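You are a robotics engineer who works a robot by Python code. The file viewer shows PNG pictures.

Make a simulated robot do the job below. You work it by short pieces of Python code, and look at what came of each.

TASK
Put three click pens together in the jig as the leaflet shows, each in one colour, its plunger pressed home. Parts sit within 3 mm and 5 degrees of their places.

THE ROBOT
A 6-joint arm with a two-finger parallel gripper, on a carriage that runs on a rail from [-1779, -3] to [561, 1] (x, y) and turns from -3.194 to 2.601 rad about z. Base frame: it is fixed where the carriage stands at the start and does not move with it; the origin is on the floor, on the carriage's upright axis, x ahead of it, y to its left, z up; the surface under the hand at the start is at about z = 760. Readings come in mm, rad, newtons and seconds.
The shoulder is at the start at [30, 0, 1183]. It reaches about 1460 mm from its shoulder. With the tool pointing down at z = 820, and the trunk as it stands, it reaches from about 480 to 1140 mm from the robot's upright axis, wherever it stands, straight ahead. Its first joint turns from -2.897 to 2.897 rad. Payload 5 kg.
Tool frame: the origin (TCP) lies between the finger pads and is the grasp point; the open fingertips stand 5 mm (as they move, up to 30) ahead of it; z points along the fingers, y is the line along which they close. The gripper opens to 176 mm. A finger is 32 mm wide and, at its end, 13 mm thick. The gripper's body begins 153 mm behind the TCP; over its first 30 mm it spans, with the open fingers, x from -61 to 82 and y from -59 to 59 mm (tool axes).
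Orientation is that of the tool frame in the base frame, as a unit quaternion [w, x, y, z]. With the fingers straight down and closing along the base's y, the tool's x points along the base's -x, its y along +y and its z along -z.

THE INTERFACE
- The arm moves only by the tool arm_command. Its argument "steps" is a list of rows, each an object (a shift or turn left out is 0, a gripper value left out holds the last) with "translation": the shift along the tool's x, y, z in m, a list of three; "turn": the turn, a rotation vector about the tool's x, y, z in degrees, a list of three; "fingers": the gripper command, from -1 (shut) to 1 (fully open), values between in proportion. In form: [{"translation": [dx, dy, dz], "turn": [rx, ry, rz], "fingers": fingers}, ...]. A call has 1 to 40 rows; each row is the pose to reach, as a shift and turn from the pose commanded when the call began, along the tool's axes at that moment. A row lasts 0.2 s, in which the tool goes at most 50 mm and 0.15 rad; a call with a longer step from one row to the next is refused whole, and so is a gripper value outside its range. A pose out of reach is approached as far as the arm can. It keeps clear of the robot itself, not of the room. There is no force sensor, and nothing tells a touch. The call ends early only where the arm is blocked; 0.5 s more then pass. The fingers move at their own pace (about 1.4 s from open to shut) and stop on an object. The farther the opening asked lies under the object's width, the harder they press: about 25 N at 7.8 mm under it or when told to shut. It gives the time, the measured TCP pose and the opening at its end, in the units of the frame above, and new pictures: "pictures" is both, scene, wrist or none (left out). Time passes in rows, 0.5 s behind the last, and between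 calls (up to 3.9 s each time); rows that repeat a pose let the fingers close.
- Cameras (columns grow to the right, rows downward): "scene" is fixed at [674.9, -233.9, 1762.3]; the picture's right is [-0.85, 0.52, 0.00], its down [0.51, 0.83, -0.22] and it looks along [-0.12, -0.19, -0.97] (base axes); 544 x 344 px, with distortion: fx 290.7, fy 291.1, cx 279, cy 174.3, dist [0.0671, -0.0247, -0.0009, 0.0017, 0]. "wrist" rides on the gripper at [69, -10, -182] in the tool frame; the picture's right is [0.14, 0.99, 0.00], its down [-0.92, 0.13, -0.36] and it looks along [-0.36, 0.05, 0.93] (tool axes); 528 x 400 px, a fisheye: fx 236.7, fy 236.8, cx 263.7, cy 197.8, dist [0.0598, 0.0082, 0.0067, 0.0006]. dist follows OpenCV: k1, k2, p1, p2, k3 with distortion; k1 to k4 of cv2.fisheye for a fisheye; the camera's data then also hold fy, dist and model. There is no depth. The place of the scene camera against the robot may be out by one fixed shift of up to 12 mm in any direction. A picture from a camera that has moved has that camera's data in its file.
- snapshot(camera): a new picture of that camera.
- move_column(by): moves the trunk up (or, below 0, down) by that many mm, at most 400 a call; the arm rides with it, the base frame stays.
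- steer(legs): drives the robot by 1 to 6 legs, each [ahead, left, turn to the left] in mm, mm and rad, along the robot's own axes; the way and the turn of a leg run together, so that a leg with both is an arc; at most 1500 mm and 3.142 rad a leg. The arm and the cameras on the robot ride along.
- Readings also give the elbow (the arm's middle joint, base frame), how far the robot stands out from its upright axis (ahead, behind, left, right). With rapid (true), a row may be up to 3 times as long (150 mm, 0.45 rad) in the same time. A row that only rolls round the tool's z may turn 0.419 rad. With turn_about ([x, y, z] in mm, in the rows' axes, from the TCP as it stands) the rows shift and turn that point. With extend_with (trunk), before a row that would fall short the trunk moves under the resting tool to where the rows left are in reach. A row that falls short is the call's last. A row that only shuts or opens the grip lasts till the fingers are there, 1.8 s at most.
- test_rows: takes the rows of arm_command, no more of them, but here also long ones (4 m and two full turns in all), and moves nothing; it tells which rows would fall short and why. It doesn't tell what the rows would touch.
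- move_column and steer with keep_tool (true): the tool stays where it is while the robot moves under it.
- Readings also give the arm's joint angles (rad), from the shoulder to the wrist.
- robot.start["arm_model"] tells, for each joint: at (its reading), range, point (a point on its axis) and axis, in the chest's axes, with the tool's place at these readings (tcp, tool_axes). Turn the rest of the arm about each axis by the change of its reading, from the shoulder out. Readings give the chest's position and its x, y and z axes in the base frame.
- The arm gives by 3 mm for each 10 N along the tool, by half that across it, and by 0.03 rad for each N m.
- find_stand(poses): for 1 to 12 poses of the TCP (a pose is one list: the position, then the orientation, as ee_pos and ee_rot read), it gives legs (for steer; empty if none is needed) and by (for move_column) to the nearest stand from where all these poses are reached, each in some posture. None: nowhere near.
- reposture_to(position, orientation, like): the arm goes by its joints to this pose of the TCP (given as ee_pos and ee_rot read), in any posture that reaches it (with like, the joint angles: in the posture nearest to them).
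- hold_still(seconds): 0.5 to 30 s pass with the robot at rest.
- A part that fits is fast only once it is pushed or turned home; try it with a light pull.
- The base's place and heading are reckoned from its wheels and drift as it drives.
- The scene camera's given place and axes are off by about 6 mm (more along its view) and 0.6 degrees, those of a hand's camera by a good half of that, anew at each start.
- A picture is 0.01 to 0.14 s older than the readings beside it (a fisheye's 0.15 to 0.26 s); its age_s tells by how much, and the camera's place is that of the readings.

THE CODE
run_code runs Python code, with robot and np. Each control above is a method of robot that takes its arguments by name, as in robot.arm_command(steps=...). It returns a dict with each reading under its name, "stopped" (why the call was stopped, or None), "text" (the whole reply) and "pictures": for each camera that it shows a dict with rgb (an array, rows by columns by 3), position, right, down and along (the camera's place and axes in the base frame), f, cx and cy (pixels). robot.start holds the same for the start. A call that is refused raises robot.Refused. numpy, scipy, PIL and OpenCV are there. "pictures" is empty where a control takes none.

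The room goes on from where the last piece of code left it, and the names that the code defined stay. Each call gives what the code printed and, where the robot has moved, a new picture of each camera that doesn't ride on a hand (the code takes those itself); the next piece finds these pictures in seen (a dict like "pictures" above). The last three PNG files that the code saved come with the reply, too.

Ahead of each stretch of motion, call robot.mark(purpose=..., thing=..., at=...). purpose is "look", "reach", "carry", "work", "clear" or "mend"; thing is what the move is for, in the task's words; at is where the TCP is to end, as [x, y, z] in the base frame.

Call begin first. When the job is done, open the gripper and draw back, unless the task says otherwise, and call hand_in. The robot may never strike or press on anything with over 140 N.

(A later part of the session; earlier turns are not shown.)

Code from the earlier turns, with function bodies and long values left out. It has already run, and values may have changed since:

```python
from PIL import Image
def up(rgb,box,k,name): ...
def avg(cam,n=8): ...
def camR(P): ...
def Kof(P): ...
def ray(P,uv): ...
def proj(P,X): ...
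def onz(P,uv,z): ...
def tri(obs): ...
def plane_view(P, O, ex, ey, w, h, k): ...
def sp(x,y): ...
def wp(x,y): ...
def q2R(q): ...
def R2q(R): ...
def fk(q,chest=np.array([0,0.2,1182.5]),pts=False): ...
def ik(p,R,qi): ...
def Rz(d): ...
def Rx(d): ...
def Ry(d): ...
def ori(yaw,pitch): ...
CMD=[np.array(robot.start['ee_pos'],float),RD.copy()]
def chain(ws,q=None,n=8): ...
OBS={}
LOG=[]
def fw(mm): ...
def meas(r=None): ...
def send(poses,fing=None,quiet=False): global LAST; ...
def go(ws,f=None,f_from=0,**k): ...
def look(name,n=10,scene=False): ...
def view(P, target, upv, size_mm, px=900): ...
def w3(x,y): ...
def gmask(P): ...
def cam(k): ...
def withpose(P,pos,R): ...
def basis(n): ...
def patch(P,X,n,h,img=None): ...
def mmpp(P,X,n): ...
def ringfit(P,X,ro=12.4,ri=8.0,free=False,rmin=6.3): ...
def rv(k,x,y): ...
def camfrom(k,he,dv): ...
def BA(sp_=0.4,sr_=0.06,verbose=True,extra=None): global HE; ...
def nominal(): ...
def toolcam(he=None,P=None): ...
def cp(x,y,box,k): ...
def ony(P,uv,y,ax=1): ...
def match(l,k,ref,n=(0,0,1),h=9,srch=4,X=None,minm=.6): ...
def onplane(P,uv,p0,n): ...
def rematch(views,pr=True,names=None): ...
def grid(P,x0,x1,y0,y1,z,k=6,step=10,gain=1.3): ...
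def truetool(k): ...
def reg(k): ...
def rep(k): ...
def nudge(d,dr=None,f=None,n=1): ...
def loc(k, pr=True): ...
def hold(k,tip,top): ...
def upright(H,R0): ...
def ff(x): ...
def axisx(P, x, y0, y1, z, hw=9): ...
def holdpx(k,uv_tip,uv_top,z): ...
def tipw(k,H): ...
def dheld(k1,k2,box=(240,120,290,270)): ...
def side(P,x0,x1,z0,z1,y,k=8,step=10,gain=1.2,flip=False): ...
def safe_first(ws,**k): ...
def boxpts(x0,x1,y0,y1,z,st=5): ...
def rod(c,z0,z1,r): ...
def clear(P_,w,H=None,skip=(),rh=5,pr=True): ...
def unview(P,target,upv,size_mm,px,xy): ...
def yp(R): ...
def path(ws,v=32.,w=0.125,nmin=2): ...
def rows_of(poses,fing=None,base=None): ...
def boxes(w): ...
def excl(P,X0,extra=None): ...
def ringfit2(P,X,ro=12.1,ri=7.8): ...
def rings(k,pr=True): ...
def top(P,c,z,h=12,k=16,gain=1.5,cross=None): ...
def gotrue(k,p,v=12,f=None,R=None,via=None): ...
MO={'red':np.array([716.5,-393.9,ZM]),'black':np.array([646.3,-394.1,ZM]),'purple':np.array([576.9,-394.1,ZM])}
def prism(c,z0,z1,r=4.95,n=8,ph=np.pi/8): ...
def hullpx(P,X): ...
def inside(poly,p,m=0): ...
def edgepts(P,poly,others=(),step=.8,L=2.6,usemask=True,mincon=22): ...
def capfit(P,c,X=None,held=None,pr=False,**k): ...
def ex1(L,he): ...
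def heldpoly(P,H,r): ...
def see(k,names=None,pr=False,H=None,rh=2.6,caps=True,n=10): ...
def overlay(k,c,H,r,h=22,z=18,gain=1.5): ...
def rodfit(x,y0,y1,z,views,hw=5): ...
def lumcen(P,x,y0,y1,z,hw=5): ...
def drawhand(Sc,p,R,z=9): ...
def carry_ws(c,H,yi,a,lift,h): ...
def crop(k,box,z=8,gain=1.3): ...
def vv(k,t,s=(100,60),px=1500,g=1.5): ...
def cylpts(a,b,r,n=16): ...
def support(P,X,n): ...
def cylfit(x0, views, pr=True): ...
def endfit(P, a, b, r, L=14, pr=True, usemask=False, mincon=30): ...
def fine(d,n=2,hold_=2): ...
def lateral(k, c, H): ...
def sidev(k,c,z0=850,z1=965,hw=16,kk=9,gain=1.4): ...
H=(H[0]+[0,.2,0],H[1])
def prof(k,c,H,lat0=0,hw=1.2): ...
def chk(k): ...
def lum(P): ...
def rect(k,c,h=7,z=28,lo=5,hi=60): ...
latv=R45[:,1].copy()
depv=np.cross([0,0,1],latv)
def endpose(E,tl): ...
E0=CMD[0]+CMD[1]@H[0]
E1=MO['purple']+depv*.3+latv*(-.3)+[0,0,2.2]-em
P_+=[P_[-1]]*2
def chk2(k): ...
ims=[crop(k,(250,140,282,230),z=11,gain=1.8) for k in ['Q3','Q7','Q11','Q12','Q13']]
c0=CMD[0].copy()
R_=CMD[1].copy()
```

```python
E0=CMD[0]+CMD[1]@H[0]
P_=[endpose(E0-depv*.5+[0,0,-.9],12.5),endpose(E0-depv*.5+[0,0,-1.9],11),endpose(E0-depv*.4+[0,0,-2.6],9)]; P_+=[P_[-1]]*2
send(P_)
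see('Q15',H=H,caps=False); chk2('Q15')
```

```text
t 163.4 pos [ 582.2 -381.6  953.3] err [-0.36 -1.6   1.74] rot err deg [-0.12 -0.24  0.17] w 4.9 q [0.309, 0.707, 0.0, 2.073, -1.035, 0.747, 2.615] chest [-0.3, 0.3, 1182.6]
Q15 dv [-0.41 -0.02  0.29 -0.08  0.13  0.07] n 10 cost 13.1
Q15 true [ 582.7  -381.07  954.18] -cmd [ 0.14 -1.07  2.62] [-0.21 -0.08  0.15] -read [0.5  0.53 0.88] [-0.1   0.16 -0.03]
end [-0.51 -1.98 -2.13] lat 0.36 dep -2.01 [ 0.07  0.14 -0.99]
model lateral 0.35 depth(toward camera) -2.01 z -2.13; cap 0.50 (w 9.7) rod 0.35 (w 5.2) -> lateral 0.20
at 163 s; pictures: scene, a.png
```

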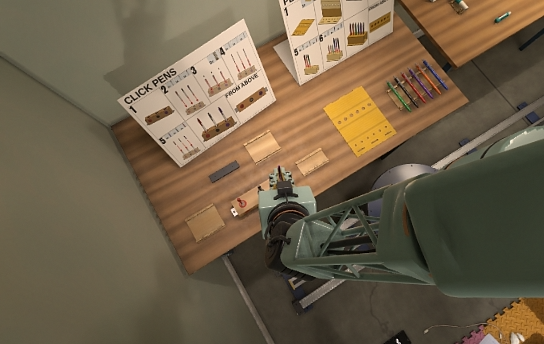

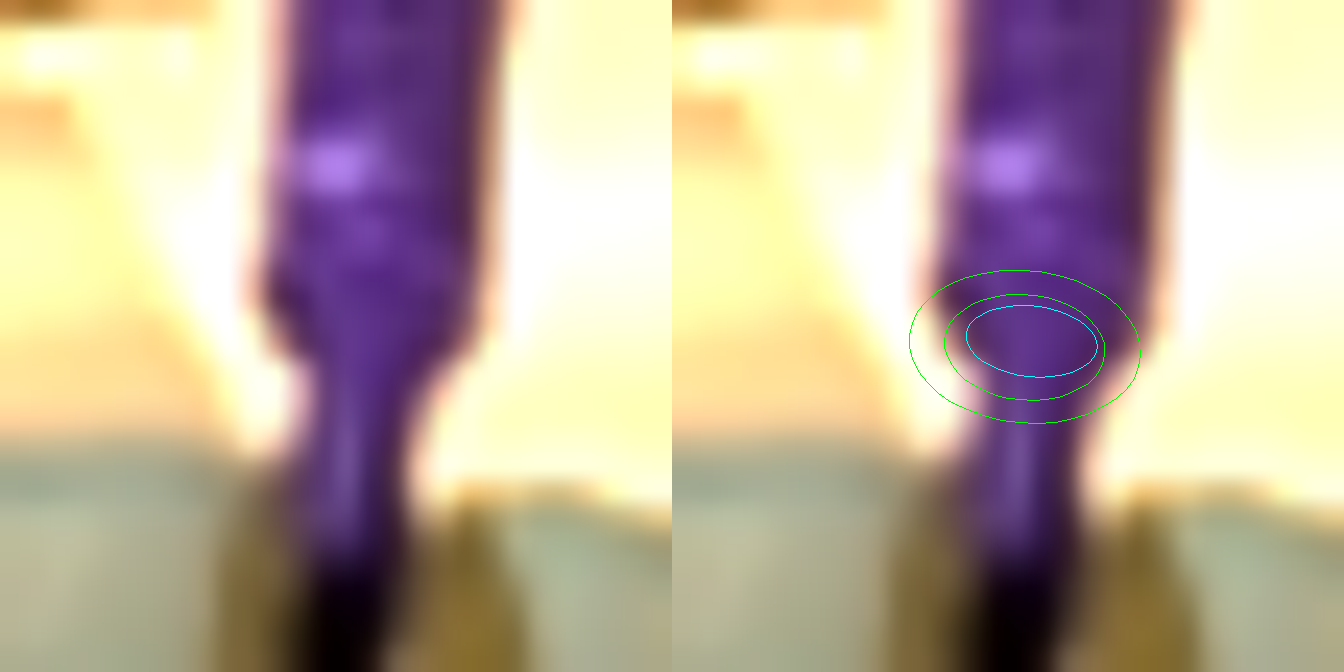

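```python
Image.fromarray(np.hstack([sidev(k,'purple',z0=800,z1=930,hw=12,kk=8) for k in ['Q7','Q11','Q12','Q13','Q14','Q15']]+[sidev(k,'black',z0=800,z1=930,hw=12,kk=8) for k in ['Q13','Q15']])).save('a.png')
ims=[crop(k,(250,120,282,230),z=9,gain=1.8) for k in ['Q7','Q12','Q13','Q14','Q15']]
Image.fromarray(np.hstack(ims)).save('b.png')
for k in ['Q13','Q14','Q15']: capfit(cam(k),'purple',held=heldpoly(cam(k),H,2.7),pr=True)
```

```text
purple n 21 shift px [0.15 0.25] bias -0.11 sd [0.08 0.31] rms 0.25 -> on z [ 576.74 -394.39  907.89]
purple n 19 shift px [ 0.09 -0.33] bias -0.05 sd [0.1 0.4] rms 0.2 -> on z [ 576.92 -393.62  907.89]
purple n 23 shift px [ 0.62 -1.26] bias -0.07 sd [0.09 0.32] rms 0.45 -> on z [ 577.87 -392.41  907.89]
at 163 s; pictures: a.png, b.png
```

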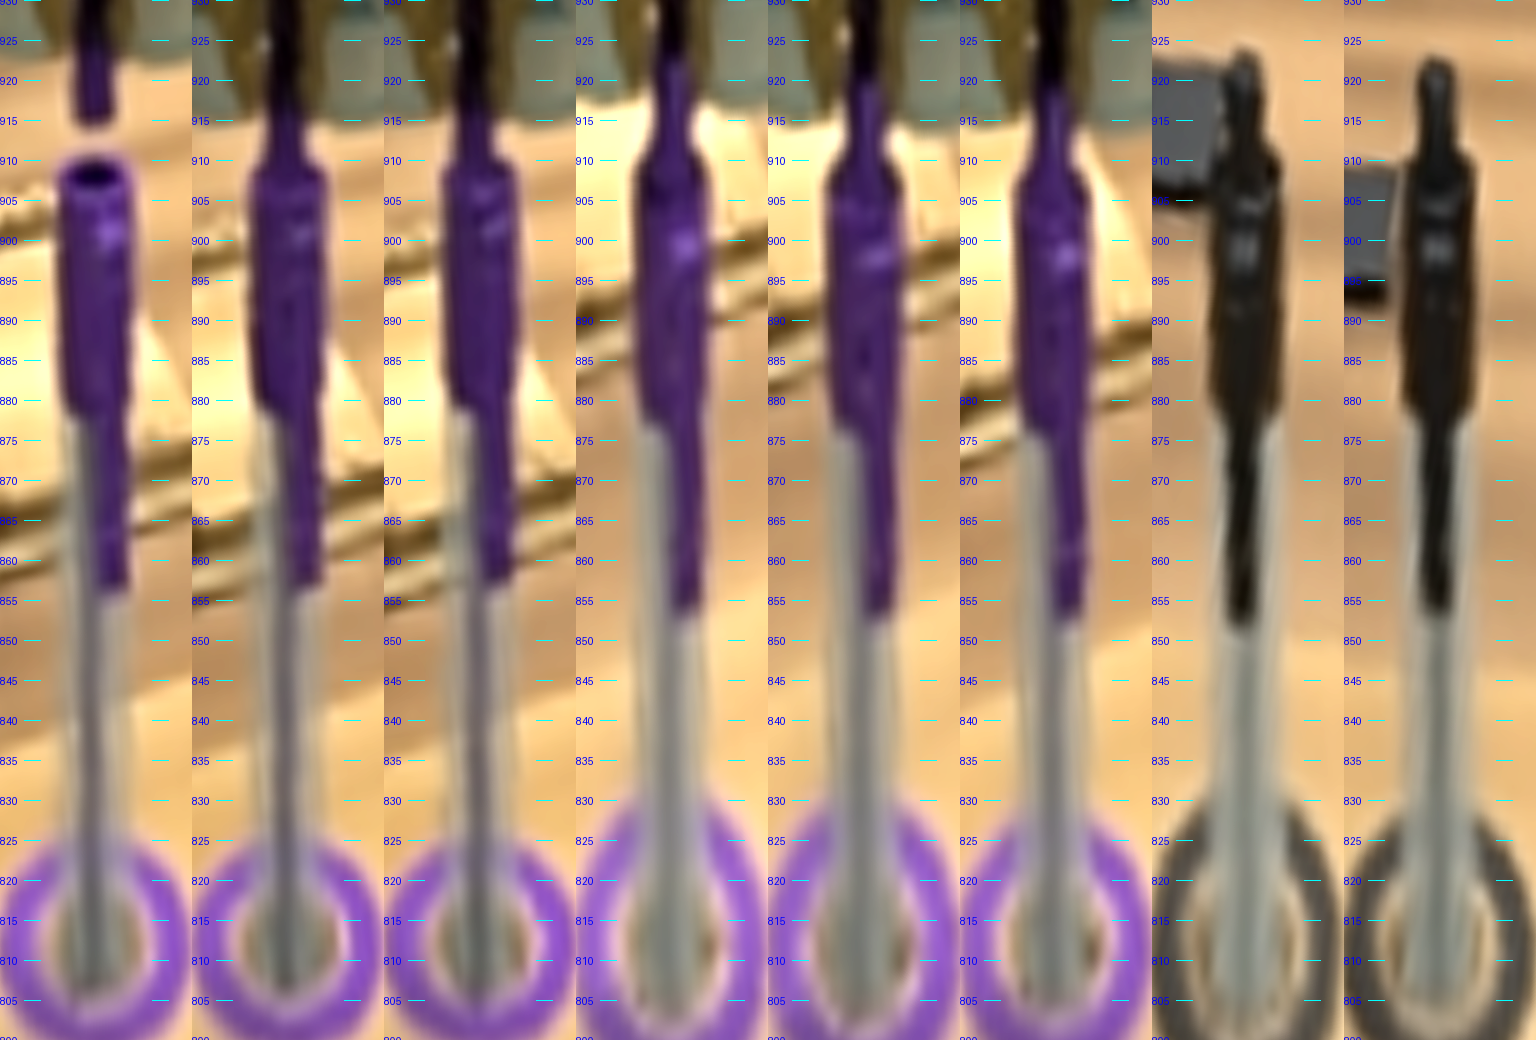

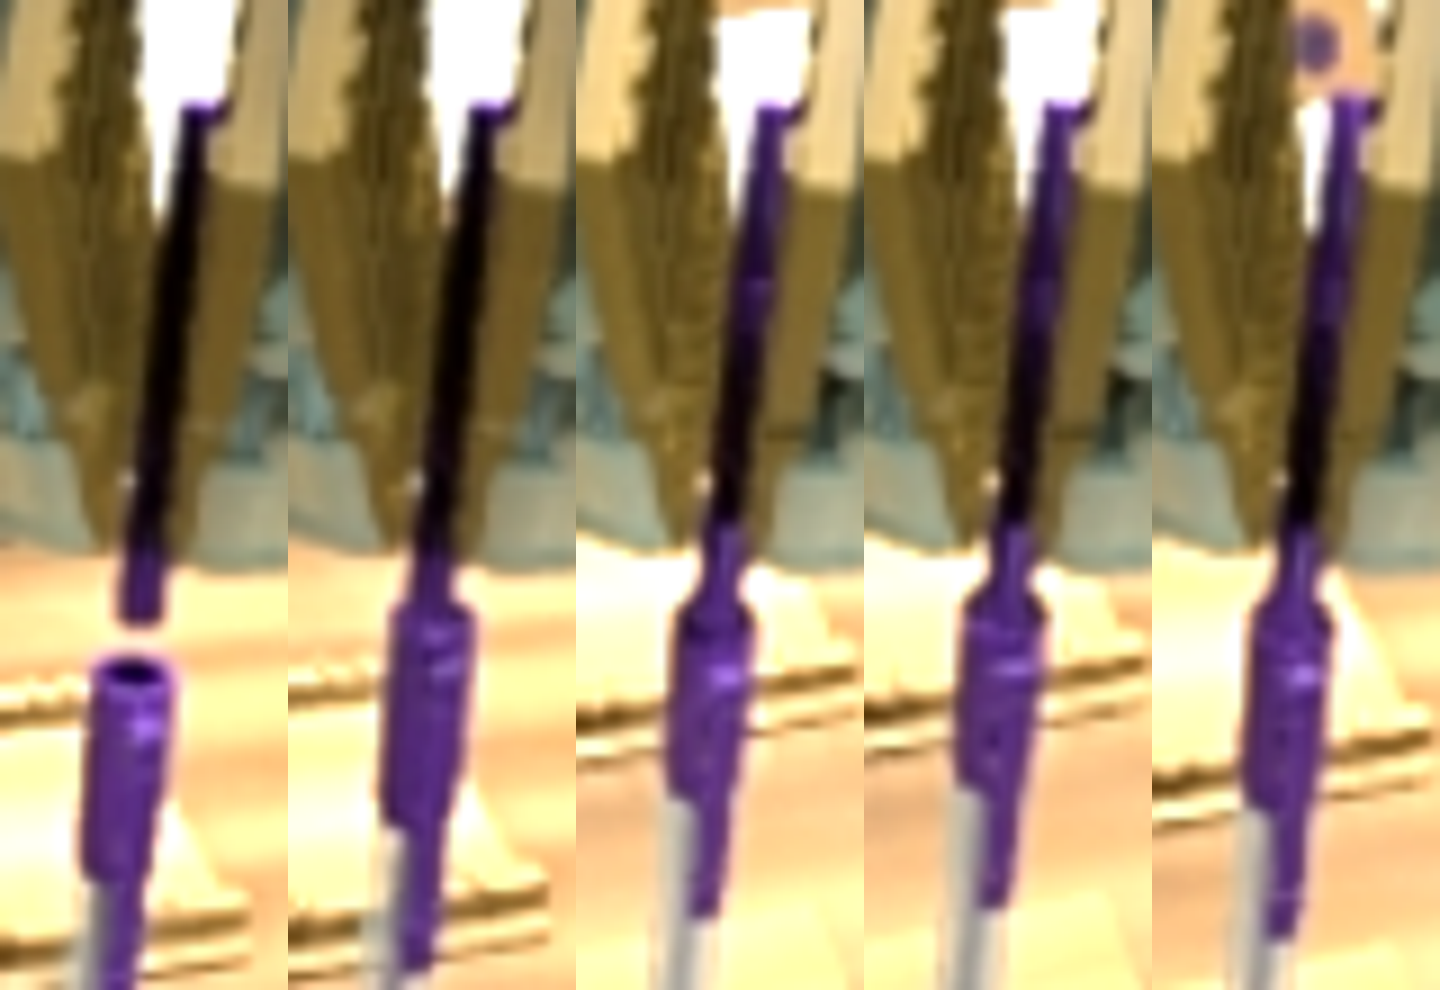

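```python
T=toolcam(); print(proj(T,H[1]),proj(T,H[0]))
for k in ['Q3','Q7','Q11','Q12','Q13','Q14','Q15']:
    P=OBS[k]['rgb'].astype(float); print(k); print(np.c_[P[214:224,258:264,1].round().astype(int),-np.ones(10,int),P[214:224,258:264,2].round().astype(int)])
ims=[crop(k,(250,195,275,228),z=14,gain=1.5) for k in ['Q12','Q13','Q14','Q15']]
Image.fromarray(np.hstack(ims)).save('b.png')
```

```text
[[259.29 217.77]] [[265.48 161.74]]
Q3
[[ 68  27   7  17  69 141  -1  60  31  16  23  69 134]
 [ 50  25   9  20  79 150  -1  54  39  24  28  79 143]
 [ 33  33  16  26  96 168  -1  55  63  43  41  98 161]
 [ 65  64  43  55 122 184  -1 100 107  80  77 126 177]
 [131 122 103 131 177 205  -1 160 160 137 151 180 198]
 [194 191 182 192 204 210  -1 205 207 198 199 201 200]
 [216 215 212 212 210 208  -1 210 212 209 206 201 196]
 [216 215 213 212 210 208  -1 203 203 202 201 198 196]
 [215 214 212 212 211 211  -1 201 200 199 199 198 198]
 [216 214 212 212 212 214  -1 203 200 199 199 199 201]]
Q7
[[ 68  24   4  28 101 171  -1  60  28  12  33  99 162]
 [ 50  19   4  33 114 184  -1  52  30  16  40 113 175]
 [ 23  10   1  35 121 191  -1  40  34  22  46 122 183]
 [ 31  23  17  44 128 192  -1  64  62  49  63 131 185]
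 [ 99  92  85 104 162 204  -1 133 133 119 124 166 196]
 [183 175 170 182 198 208  -1 201 199 190 191 196 199]
 [216 212 209 212 211 210  -1 214 214 209 208 202 198]
 [219 217 215 215 212 211  -1 207 208 205 204 199 198]
 [216 216 214 214 213 214  -1 202 203 201 201 200 201]
 [218 216 214 214 214 216  -1 203 202 200 200 201 203]]
Q11
[[ 68  24   4  28  99 169  -1  59  27  11  33  98 161]
 [ 50  18   4  32 112 180  -1  51  28  16  38 110 172]
 [ 22   9   1  34 119 188  -1  39  32  21  45 120 180]
 [ 29  23  16  44 127 192  -1  61  60  48  62 130 185]
 [ 97  90  84 102 161 203  -1 131 130 117 121 164 196]
 [180 172 168 178 195 206  -1 197 195 187 187 193 197]
 [213 208 205 208 207 206  -1 211 210 206 204 198 195]
 [215 213 211 211 208 207  -1 203 204 201 201 196 194]
 [214 212 211 211 209 210  -1 199 199 198 197 196 196]
 [215 212 211 210 210 212  -1 201 198 197 197 197 199]]
Q12
[[ 68  24   4  25  94 163  -1  60  28  12  30  92 155]
 [ 49  18   4  33 112 181  -1  52  29  16  39 111 173]
 [ 21  10   1  34 120 190  -1  39  33  21  45 120 182]
 [ 29  23  18  45 126 192  -1  62  62  50  63 129 185]
 [ 98  92  86 106 163 202  -1 133 133 120 126 166 194]
 [182 174 170 181 198 207  -1 200 198 190 190 196 198]
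 [215 209 207 210 209 208  -1 213 212 208 207 200 196]
 [217 215 213 213 210 209  -1 205 206 204 202 198 196]
 [216 215 213 212 210 212  -1 202 202 200 199 197 199]
 [217 214 213 213 212 214  -1 203 201 200 199 199 201]]
Q13
[[ 88  41  19  29  91 156  -1  88  62  50  55 102 153]
 [ 64  34  18  35 111 177  -1  74  62  52  61 121 173]
 [ 29  26  16  37 120 188  -1  52  64  56  66 131 183]
 [ 43  38  30  49 128 191  -1  77  84  75  80 139 186]
 [126 110  98 110 161 201  -1 157 152 138 137 169 194]
 [198 190 179 181 195 207  -1 209 211 200 192 194 197]
 [221 220 213 212 210 208  -1 215 218 212 208 201 196]
 [221 220 218 216 212 210  -1 206 207 206 204 199 196]
 [219 219 217 216 214 214  -1 202 204 203 202 200 200]
 [221 218 217 216 216 218  -1 205 203 202 201 202 204]]
Q14
[[ 80  42  20  25  80 144  -1  84  66  53  52  93 142]
 [ 56  38  21  31 100 165  -1  69  69  56  59 112 162]
 [ 28  30  18  35 116 182  -1  54  69  58  65 127 178]
 [ 34  34  29  38 118 184  -1  70  82  74  71 131 181]
 [104  99  94  82 134 187  -1 136 142 135 110 144 182]
 [181 175 172 165 179 198  -1 196 198 194 178 181 189]
 [211 206 204 203 201 200  -1 206 208 205 201 194 189]
 [212 210 208 208 204 200  -1 198 200 198 197 191 188]
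 [210 209 207 207 204 204  -1 194 195 194 194 191 191]
 [211 208 207 207 207 208  -1 196 194 193 194 194 195]]
Q15
[[ 83  42  21  31 100 168  -1  91  72  58  60 112 164]
 [ 64  39  22  36 114 182  -1  83  76  63  66 126 178]
 [ 38  35  23  38 121 191  -1  70  81  68  70 134 187]
 [ 33  35  23  39 121 188  -1  72  86  71  71 132 181]
 [ 49  48  34  42 102 144  -1  81  90  74  67 107 131]
 [ 84  77  68  71  96 112  -1  93  96  85  79  88  91]
 [102  98  94  97 100 103  -1  86  87  85  85  83  80]
 [107 106 106 103  91  83  -1  74  76  80  82  75  69]
 [107 106 106  91  68  53  -1  68  69  78  76  65  56]
 [108 108 105  72  50  44  -1  69  70  80  67  60  59]]
at 163 s; pictures: b.png
```

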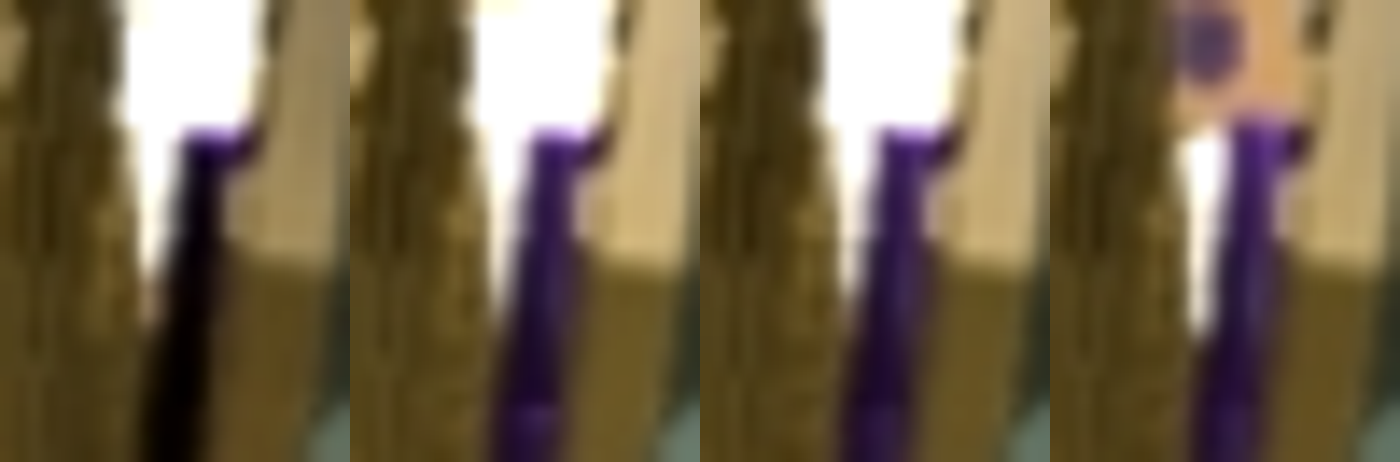

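```python
H_old=H
ax=(H[0]-H[1])/np.linalg.norm(H[0]-H[1]); piv=H[1]+ax*14
H=tuple(piv+Ry(4)@(h_-piv) for h_ in H_old)
t,a=tipw('Q15',H); print('true end',(t-MO['purple']).round(2),(t-MO['purple'])@depv,a,proj(T,H[1])-proj(T,H_old[1]))
E0=CMD[0]+CMD[1]@H[0]; print('cmd end',E0-MO['purple'])
E1=MO['purple']+depv*0+latv*(-.2); E1[2]=E0[2]-.5
P_=[endpose(E0+(E1-E0)*min(1,s*1.5),9-13*s) for s in (.15,.38,.62,.85,1)]; P_+=[P_[-1]]*2
print(P_[-1][1]@(H[0]-H[1])/58.1, robot.test_rows(steps=rows_of(P_))['text'])
```

```text
true end [ 0.76  0.77 -1.55] 1.0150658633971874 [ 0.1   0.2  -0.97] [[-0.08  0.31]]
cmd end [ 0.52  2.03 -4.21]
[ 0. -0. -1.] every row is in reach
at 163 s; pictures: scene
```

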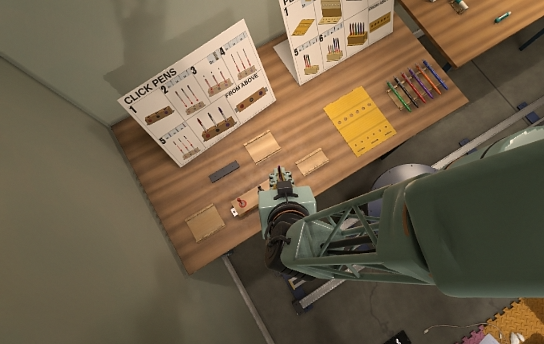

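```python
E1[2]=E0[2]
P_=[endpose(E0+(E1-E0)*min(1,s*1.5)+[0,0,dz],9-13*s) for s,dz in ((.15,.8),(.38,.9),(.62,.7),(.85,.3),(1,0))]; P_+=[P_[-1]]*2
send(P_)
see('Q16',H=H,caps=False); chk2('Q16')
capfit(cam('Q16'),'purple',held=heldpoly(cam('Q16'),H,2.7),pr=True)
Image.fromarray(np.hstack([crop(k,(250,120,282,230),z=9,gain=1.8) for k in ['Q7','Q12','Q14','Q15','Q16']])).save('b.png')
```

```text
t 164.9 pos [ 587.6 -372.5  951.1] err [ 1.32 -0.    3.72] rot err deg [-0.6   0.15  0.06] w 4.9 q [0.211, 0.801, 0.0, 2.044, -1.133, 0.963, 2.794] chest [-0.5, 0.3, 1182.6]
Q16 dv [ 0.54 -0.41  0.09  0.02  0.09 -0.1 ] n 12 cost 20.1
Q16 true [ 586.43 -371.54  951.09] -cmd [0.15 0.96 3.71] [-0.55  0.25 -0.16] -read [-1.17  0.96 -0.01] [ 0.05  0.1  -0.22]
end [-0.29  0.65 -0.26] lat -0.54 dep 0.47 [-0.   -0.01 -1.  ]
model lateral -0.54 depth(toward camera) 0.47 z -0.26; cap -0.33 (w 9.7) rod 0.17 (w 5.5) -> lateral -0.04
purple n 22 shift px [-0.27 -1.06] bias -0.01 sd [0.09 0.29] rms 0.37 -> on z [ 577.16 -391.93  907.89]
at 165 s; pictures: scene, a.png, b.png
```

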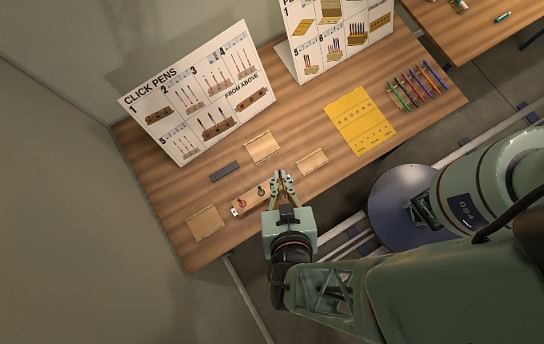

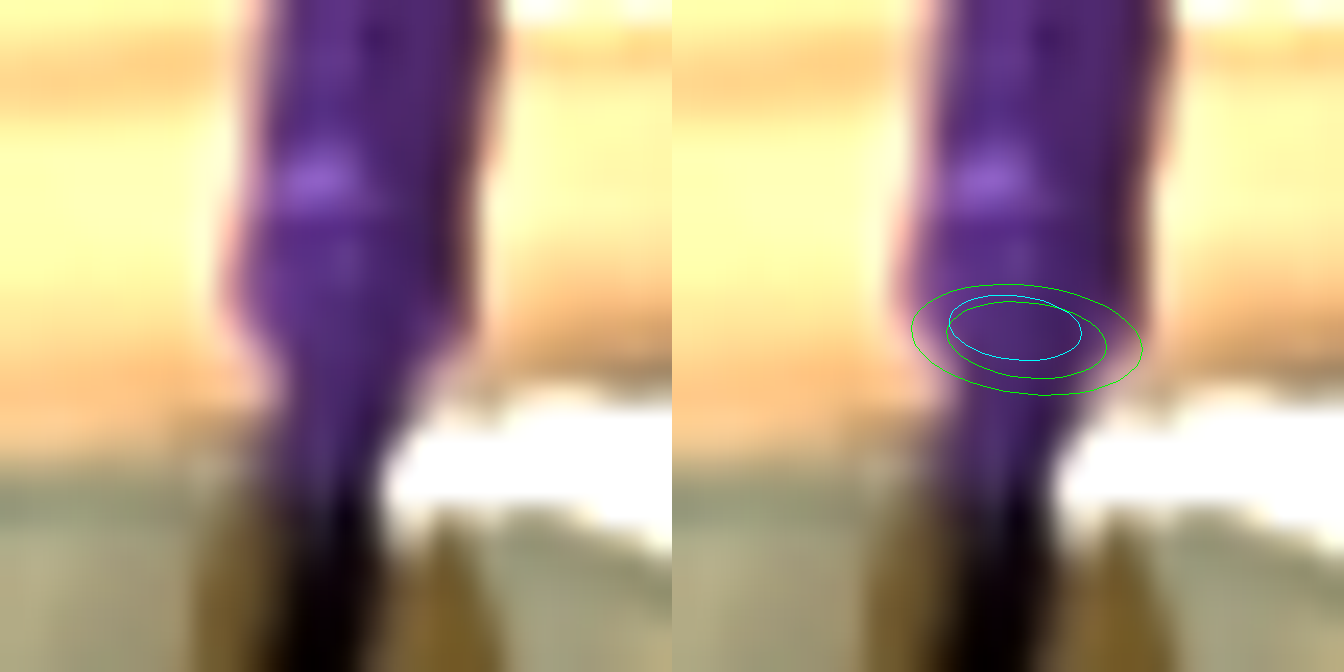

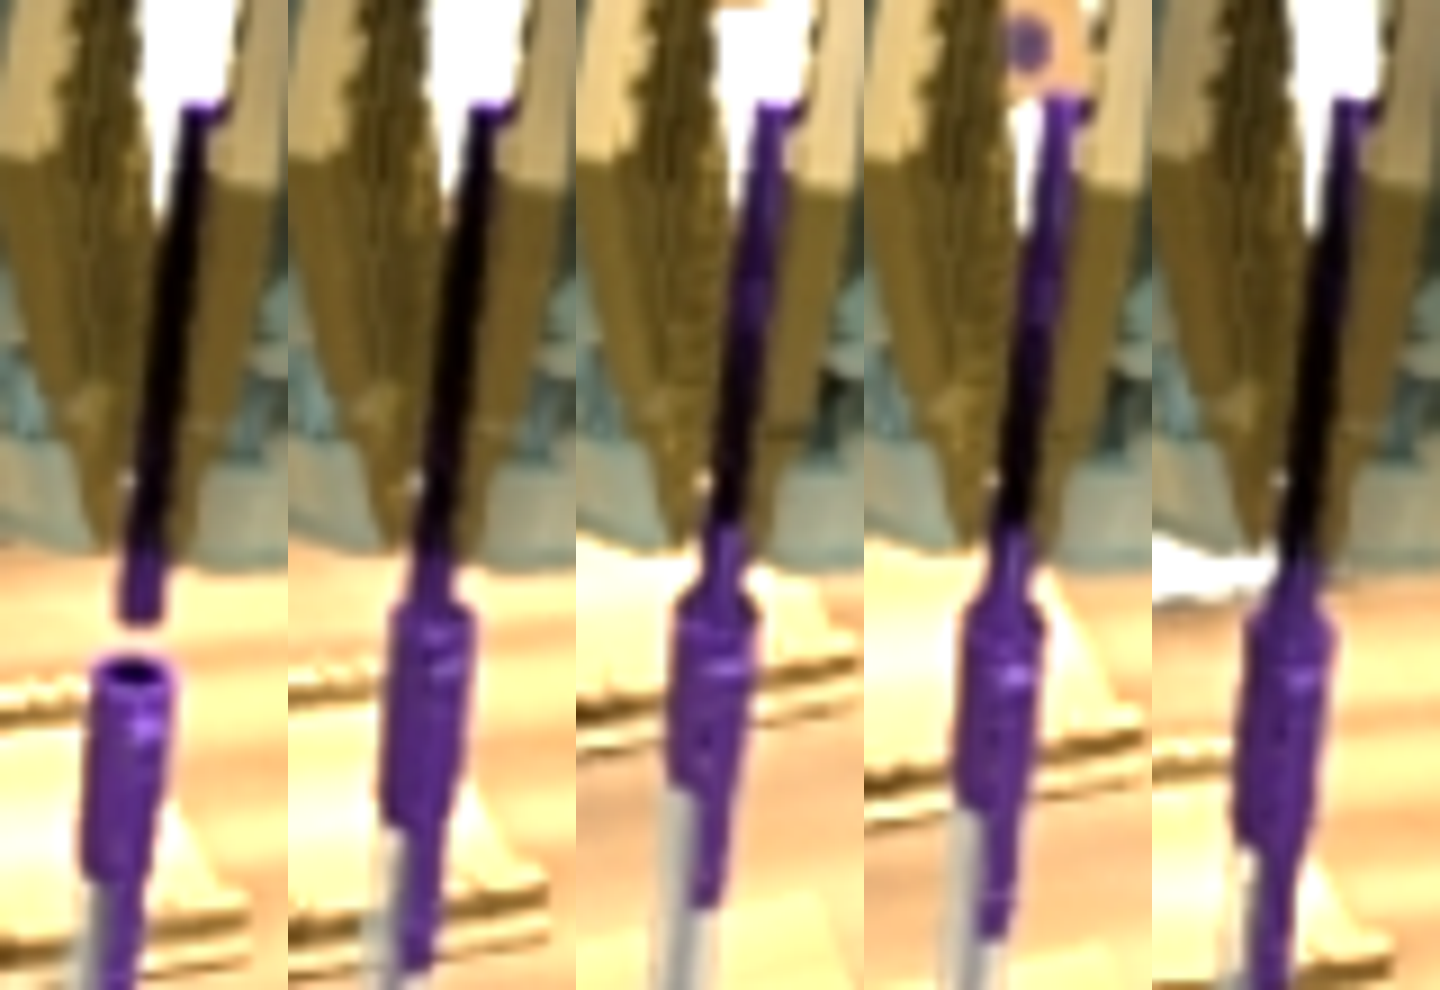

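```python
print(sorted(set(l[5] for l in LOG if l[5]<12)))
robot.mark(purpose='mend',thing='purple plunger',at=[582,-380,968])
E0=CMD[0]+CMD[1]@H[0]
E1=MO['purple']+depv*1.0+latv*(-.2)+[0,0,10.5]
P_=[endpose(E0+[0,0,6.5],-4)]+[endpose((E0+[0,0,9])*(1-s)+E1*s,-4+17*s) for s in (.2,.5,.8,1)]; P_+=[P_[-1]]*2
send(P_)
see('Q17',H=H,caps=False); chk2('Q17')
k='Q17'; P=cam(k); p,R=truetool(k)
capfit(P,'purple',held=heldpoly(P,H,2.7),pr=True)
print(endfit(P,p+R@H[0],p+R@H[1],2.65,L=7))
Image.fromarray(overlay(k,'purple',H,2.7,h=16,z=22,gain=1.6)).save('a.png')
Image.fromarray(np.hstack([crop(k,(250,120,282,230),z=9,gain=1.8) for k in ['Q7','Q16','Q17']])).save('b.png')
```

```text
[2.5, 2.7, 3.3, 4.4, 4.5, 4.6, 4.9, 5.1, 8.8, 9.0]
t 166.6 pos [ 582.1 -383.9  965.7] err [ 1.25  0.19 -1.38] rot err deg [-0.15  0.    0.02] w 4.9 q [0.342, 0.67, 0.0, 2.072, -0.96, 0.705, 2.51] chest [-0.0, 0.2, 1182.5]
Q17 dv [ 0.87  0.29  0.31  0.11 -0.02 -0.05] n 10 cost 12.2
Q17 true [ 581.39 -383.28  965.99] -cmd [ 0.54  0.81 -1.09] [-0.14  0.06 -0.08] -read [-0.71  0.62  0.29] [ 0.01  0.05 -0.11]
end [0.72 1.69 9.43] lat -0.02 dep 1.83 [ 0.13  0.26 -0.96]
model lateral -0.02 depth(toward camera) 1.83 z 9.43; cap 0.02 (w 9.5) rod 0.27 (w 5.3) -> lateral 0.23
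purple n 24 shift px [ 0.03 -0.03] bias -0.16 sd [0.08 0.21] rms 0.42 -> on z [ 576.75 -393.99  907.89]
end fit n 34 shift [ 0.32 -0.27] bias 0.1 sd [0.07 0.21]
[266.12 159.9 ]
at 167 s; pictures: scene, a.png, b.png
```

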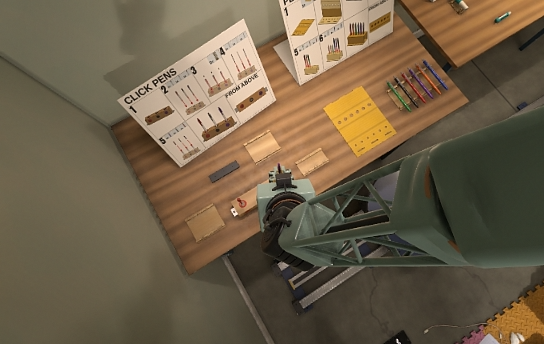

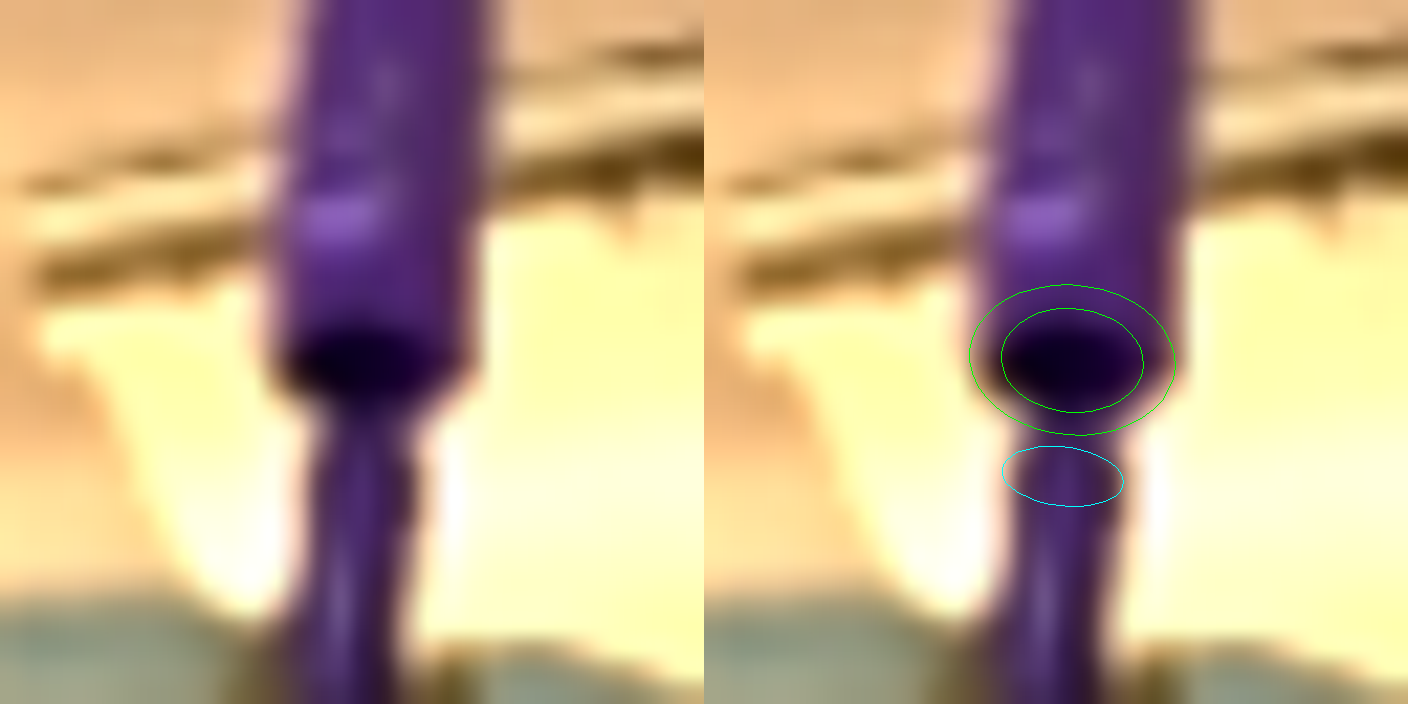

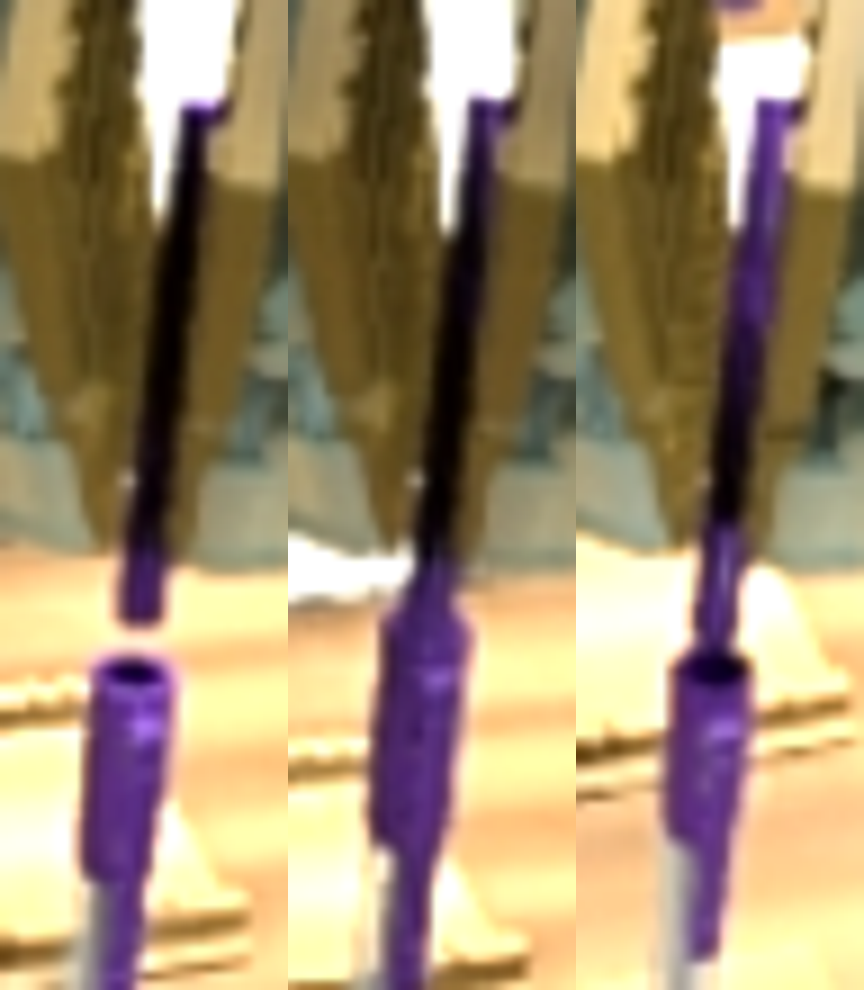

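```python
H_b=H
ax=(H[0]-H[1])/np.linalg.norm(H[0]-H[1])
H=tuple(piv+Ry(2.1)@(h_-piv)-ax*.1+np.array([0,.28,0]) for h_ in H_b)
t,a=tipw('Q17',H); d=t-MO['purple']; print(d@latv,d@depv,d[2],np.degrees(np.arccos(-a[2])))
em=np.array([.35,.35,.4])
def EP(y,z,tl=13,l=0.): return endpose(MO['purple']+depv*y+latv*l+[0,0,z]-em,tl)
robot.mark(purpose='carry',thing='purple plunger',at=[588,-371,934])
send([EP(3.3,7),EP(3.1,4),EP(2.0,2.4),EP(2.0,2.4),EP(2.0,2.4)])
see('Q18',H=H,caps=False); chk2('Q18')
Image.fromarray(np.hstack([rect(k,'purple',lo=5,hi=60) for k in ['Q13','Q14','Q17','Q18']])).save('b.png')
```

```text
0.26466619518687934 3.34531309070136 10.028897005342856 18.94866586123356
t 167.7 pos [ 581.7 -385.4  957.8] err [ 1.48 -0.53 -0.18] rot err deg [-0.15  0.    0.02] w 4.9 q [0.344, 0.684, 0.0, 2.072, -0.976, 0.696, 2.525] chest [-0.0, 0.2, 1182.5]
Q18 dv [ 0.89  0.05 -0.03  0.1  -0.02  0.12] n 10 cost 13.9
Q18 true [ 581.2  -385.3   957.42] -cmd [ 0.99 -0.42 -0.56] [-0.18  0.05  0.02] -read [-0.5   0.1  -0.38] [-0.02  0.04 -0.  ]
end [1.45 0.89 1.47] lat 0.94 dep 1.42 [ 0.14  0.29 -0.95]
model lateral 0.94 depth(toward camera) 1.42 z 1.47; cap -0.02 (w 9.5) rod -0.40 (w 6.0) -> lateral 0.57
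at 168 s; pictures: scene, a.png, b.png
```

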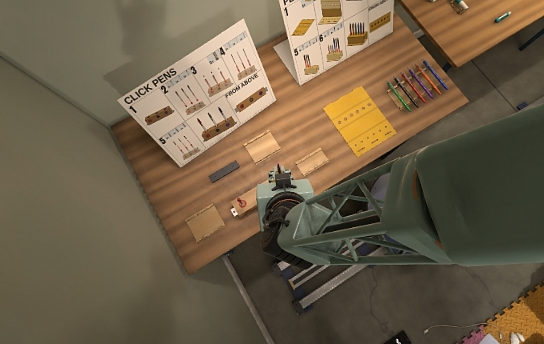

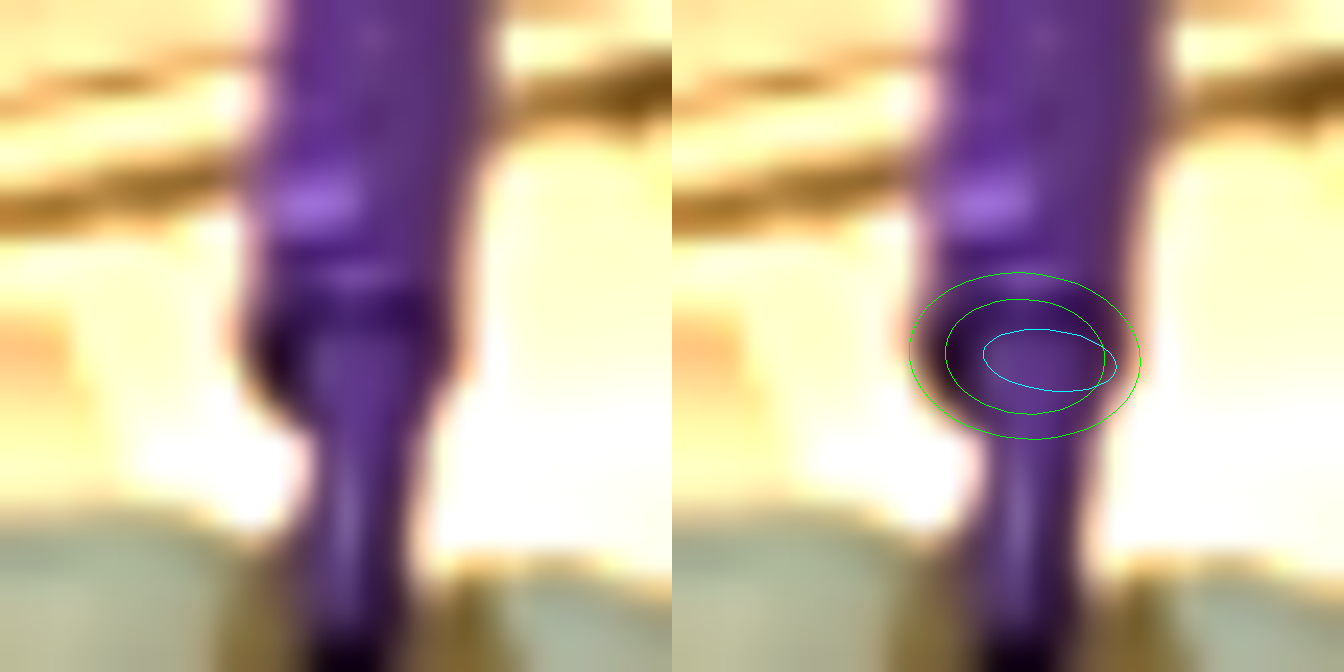

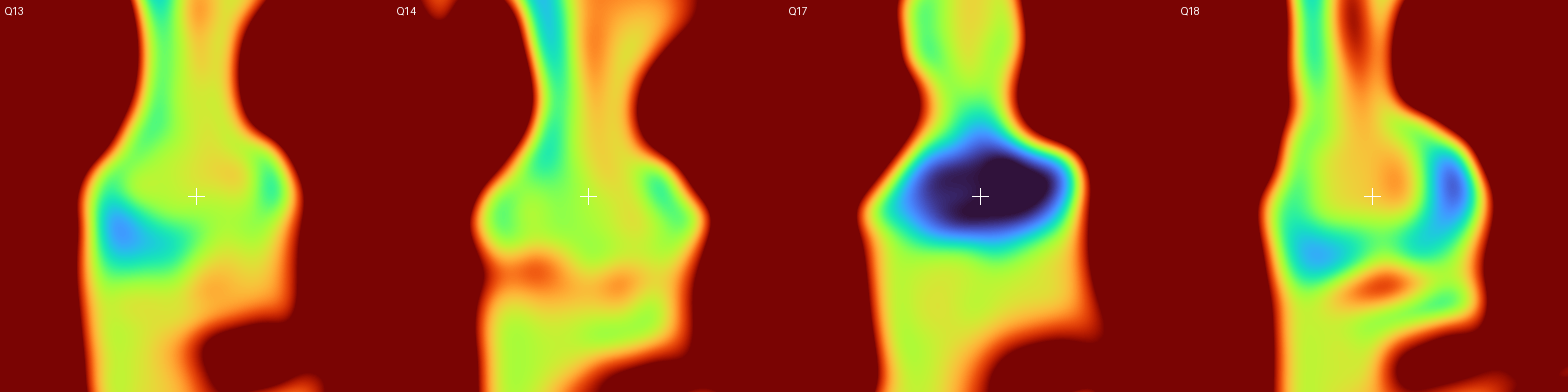

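```python
c0=CMD[0].copy(); R_=CMD[1].copy()
def dd(l,y,z): return (c0+latv*l+depv*y+[0,0,z],R_)
send([dd(-.7,-.7,-.4),dd(-.75,-1.7,-1.5),dd(-.75,-2.7,-2.6),dd(-.75,-2.7,-2.6),dd(-.75,-2.7,-2.6)])
see('Q19',H=H,caps=False); chk2('Q19')
capfit(cam('Q19'),'purple',held=heldpoly(cam('Q19'),H,2.7),pr=True)
Image.fromarray(np.hstack([sidev(k,'purple',z0=845,z1=925,hw=12,kk=10) for k in ['Q13','Q14','Q18','Q19']])).save('b.png')
```

```text
t 168.8 pos [ 580.2 -387.9  955.7] err [ 1.81 -0.9   0.32] rot err deg [-0.15  0.    0.02] w 4.9 q [0.347, 0.686, 0.0, 2.077, -0.984, 0.693, 2.532] chest [-0.0, 0.2, 1182.5]
Q19 dv [ 0.2   0.07 -0.22  0.01  0.03 -0.02] n 11 cost 27.6
Q19 true [ 579.12 -387.32  955.41] -cmd [ 0.73 -0.32  0.03] [-0.07  0.08 -0.02] -read [-1.08  0.58 -0.29] [ 0.08  0.08 -0.05]
end [-0.67 -1.05 -0.55] lat -0.17 dep -1.23 [ 0.14  0.29 -0.95]
model lateral -0.17 depth(toward camera) -1.23 z -0.55; cap 0.15 (w 9.5) rod -0.02 (w 5.8) -> lateral -0.34
purple n 21 shift px [0.16 0.4 ] bias -0.13 sd [0.09 0.32] rms 0.42 -> on z [ 576.69 -394.58  907.89]
at 169 s; pictures: scene, a.png, b.png
```

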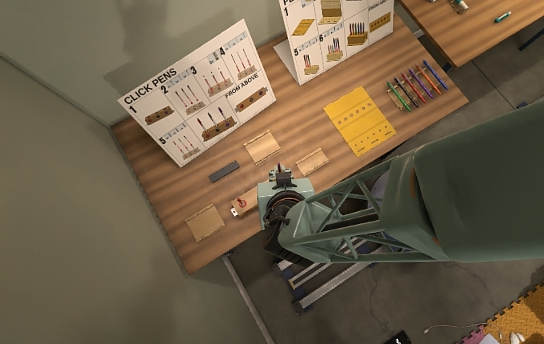

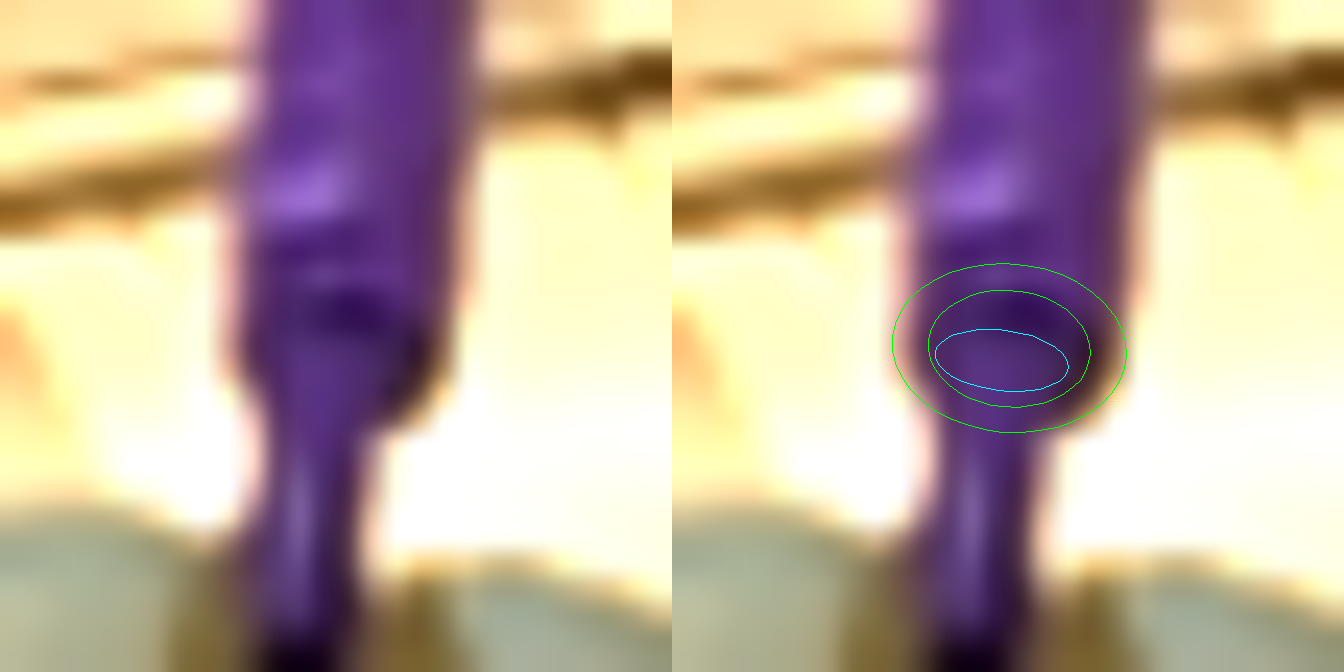

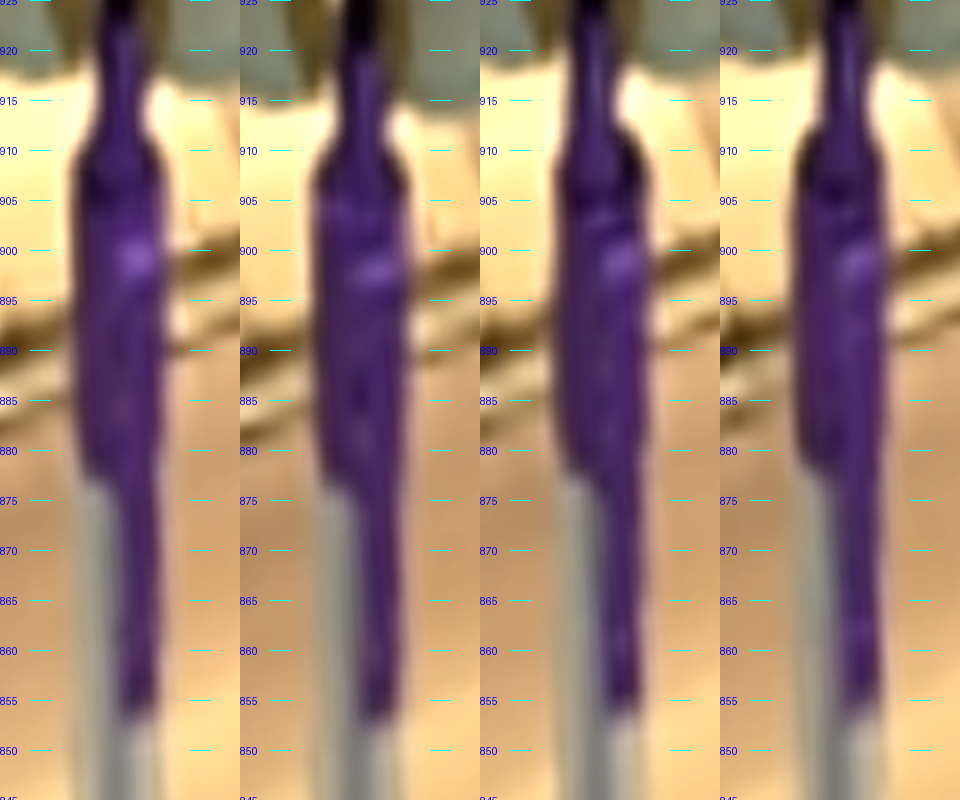

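```python
E0=CMD[0]+CMD[1]@H[0]
P_=[endpose(E0+latv*.25-depv*.3+[0,0,-1.2],13),endpose(E0+latv*.25-depv*.3+[0,0,-2.3],12)]; P_+=[P_[-1]]*2
send(P_)
see('Q20',H=H,caps=False); chk2('Q20')
capfit(cam('Q20'),'purple',held=heldpoly(cam('Q20'),H,2.7),pr=True)
Image.fromarray(np.hstack([sidev(k,'purple',z0=845,z1=925,hw=12,kk=10) for k in ['Q14','Q18','Q19','Q20']])).save('b.png')
```

```text
t 169.7 pos [ 579.9 -387.3  952.6] err [ 1.05 -0.68 -0.32] rot err deg [ 0.23  0.07 -0.18] w 4.9 q [0.344, 0.693, 0.0, 2.073, -0.991, 0.7, 2.545] chest [-0.0, 0.2, 1182.5]
Q20 dv [ 0.49 -0.22 -0.63  0.06  0.04 -0.02] n 11 cost 33.5
Q20 true [ 579.93 -387.62  952.92] -cmd [ 1.08 -1.   -0.  ] [ 0.3  -0.04 -0.09] -read [ 0.03 -0.32  0.32] [ 0.07 -0.11  0.09]
end [-0.13 -1.79 -2.95] lat 0.63 dep -1.67 [ 0.14  0.29 -0.95]
model lateral 0.64 depth(toward camera) -1.67 z -2.95; cap 0.40 (w 9.5) rod -0.15 (w 6.5) -> lateral 0.09
purple n 21 shift px [0.42 0.12] bias -0.08 sd [0.09 0.35] rms 0.37 -> on z [ 577.03 -394.28  907.89]
at 170 s; pictures: scene, a.png, b.png
```

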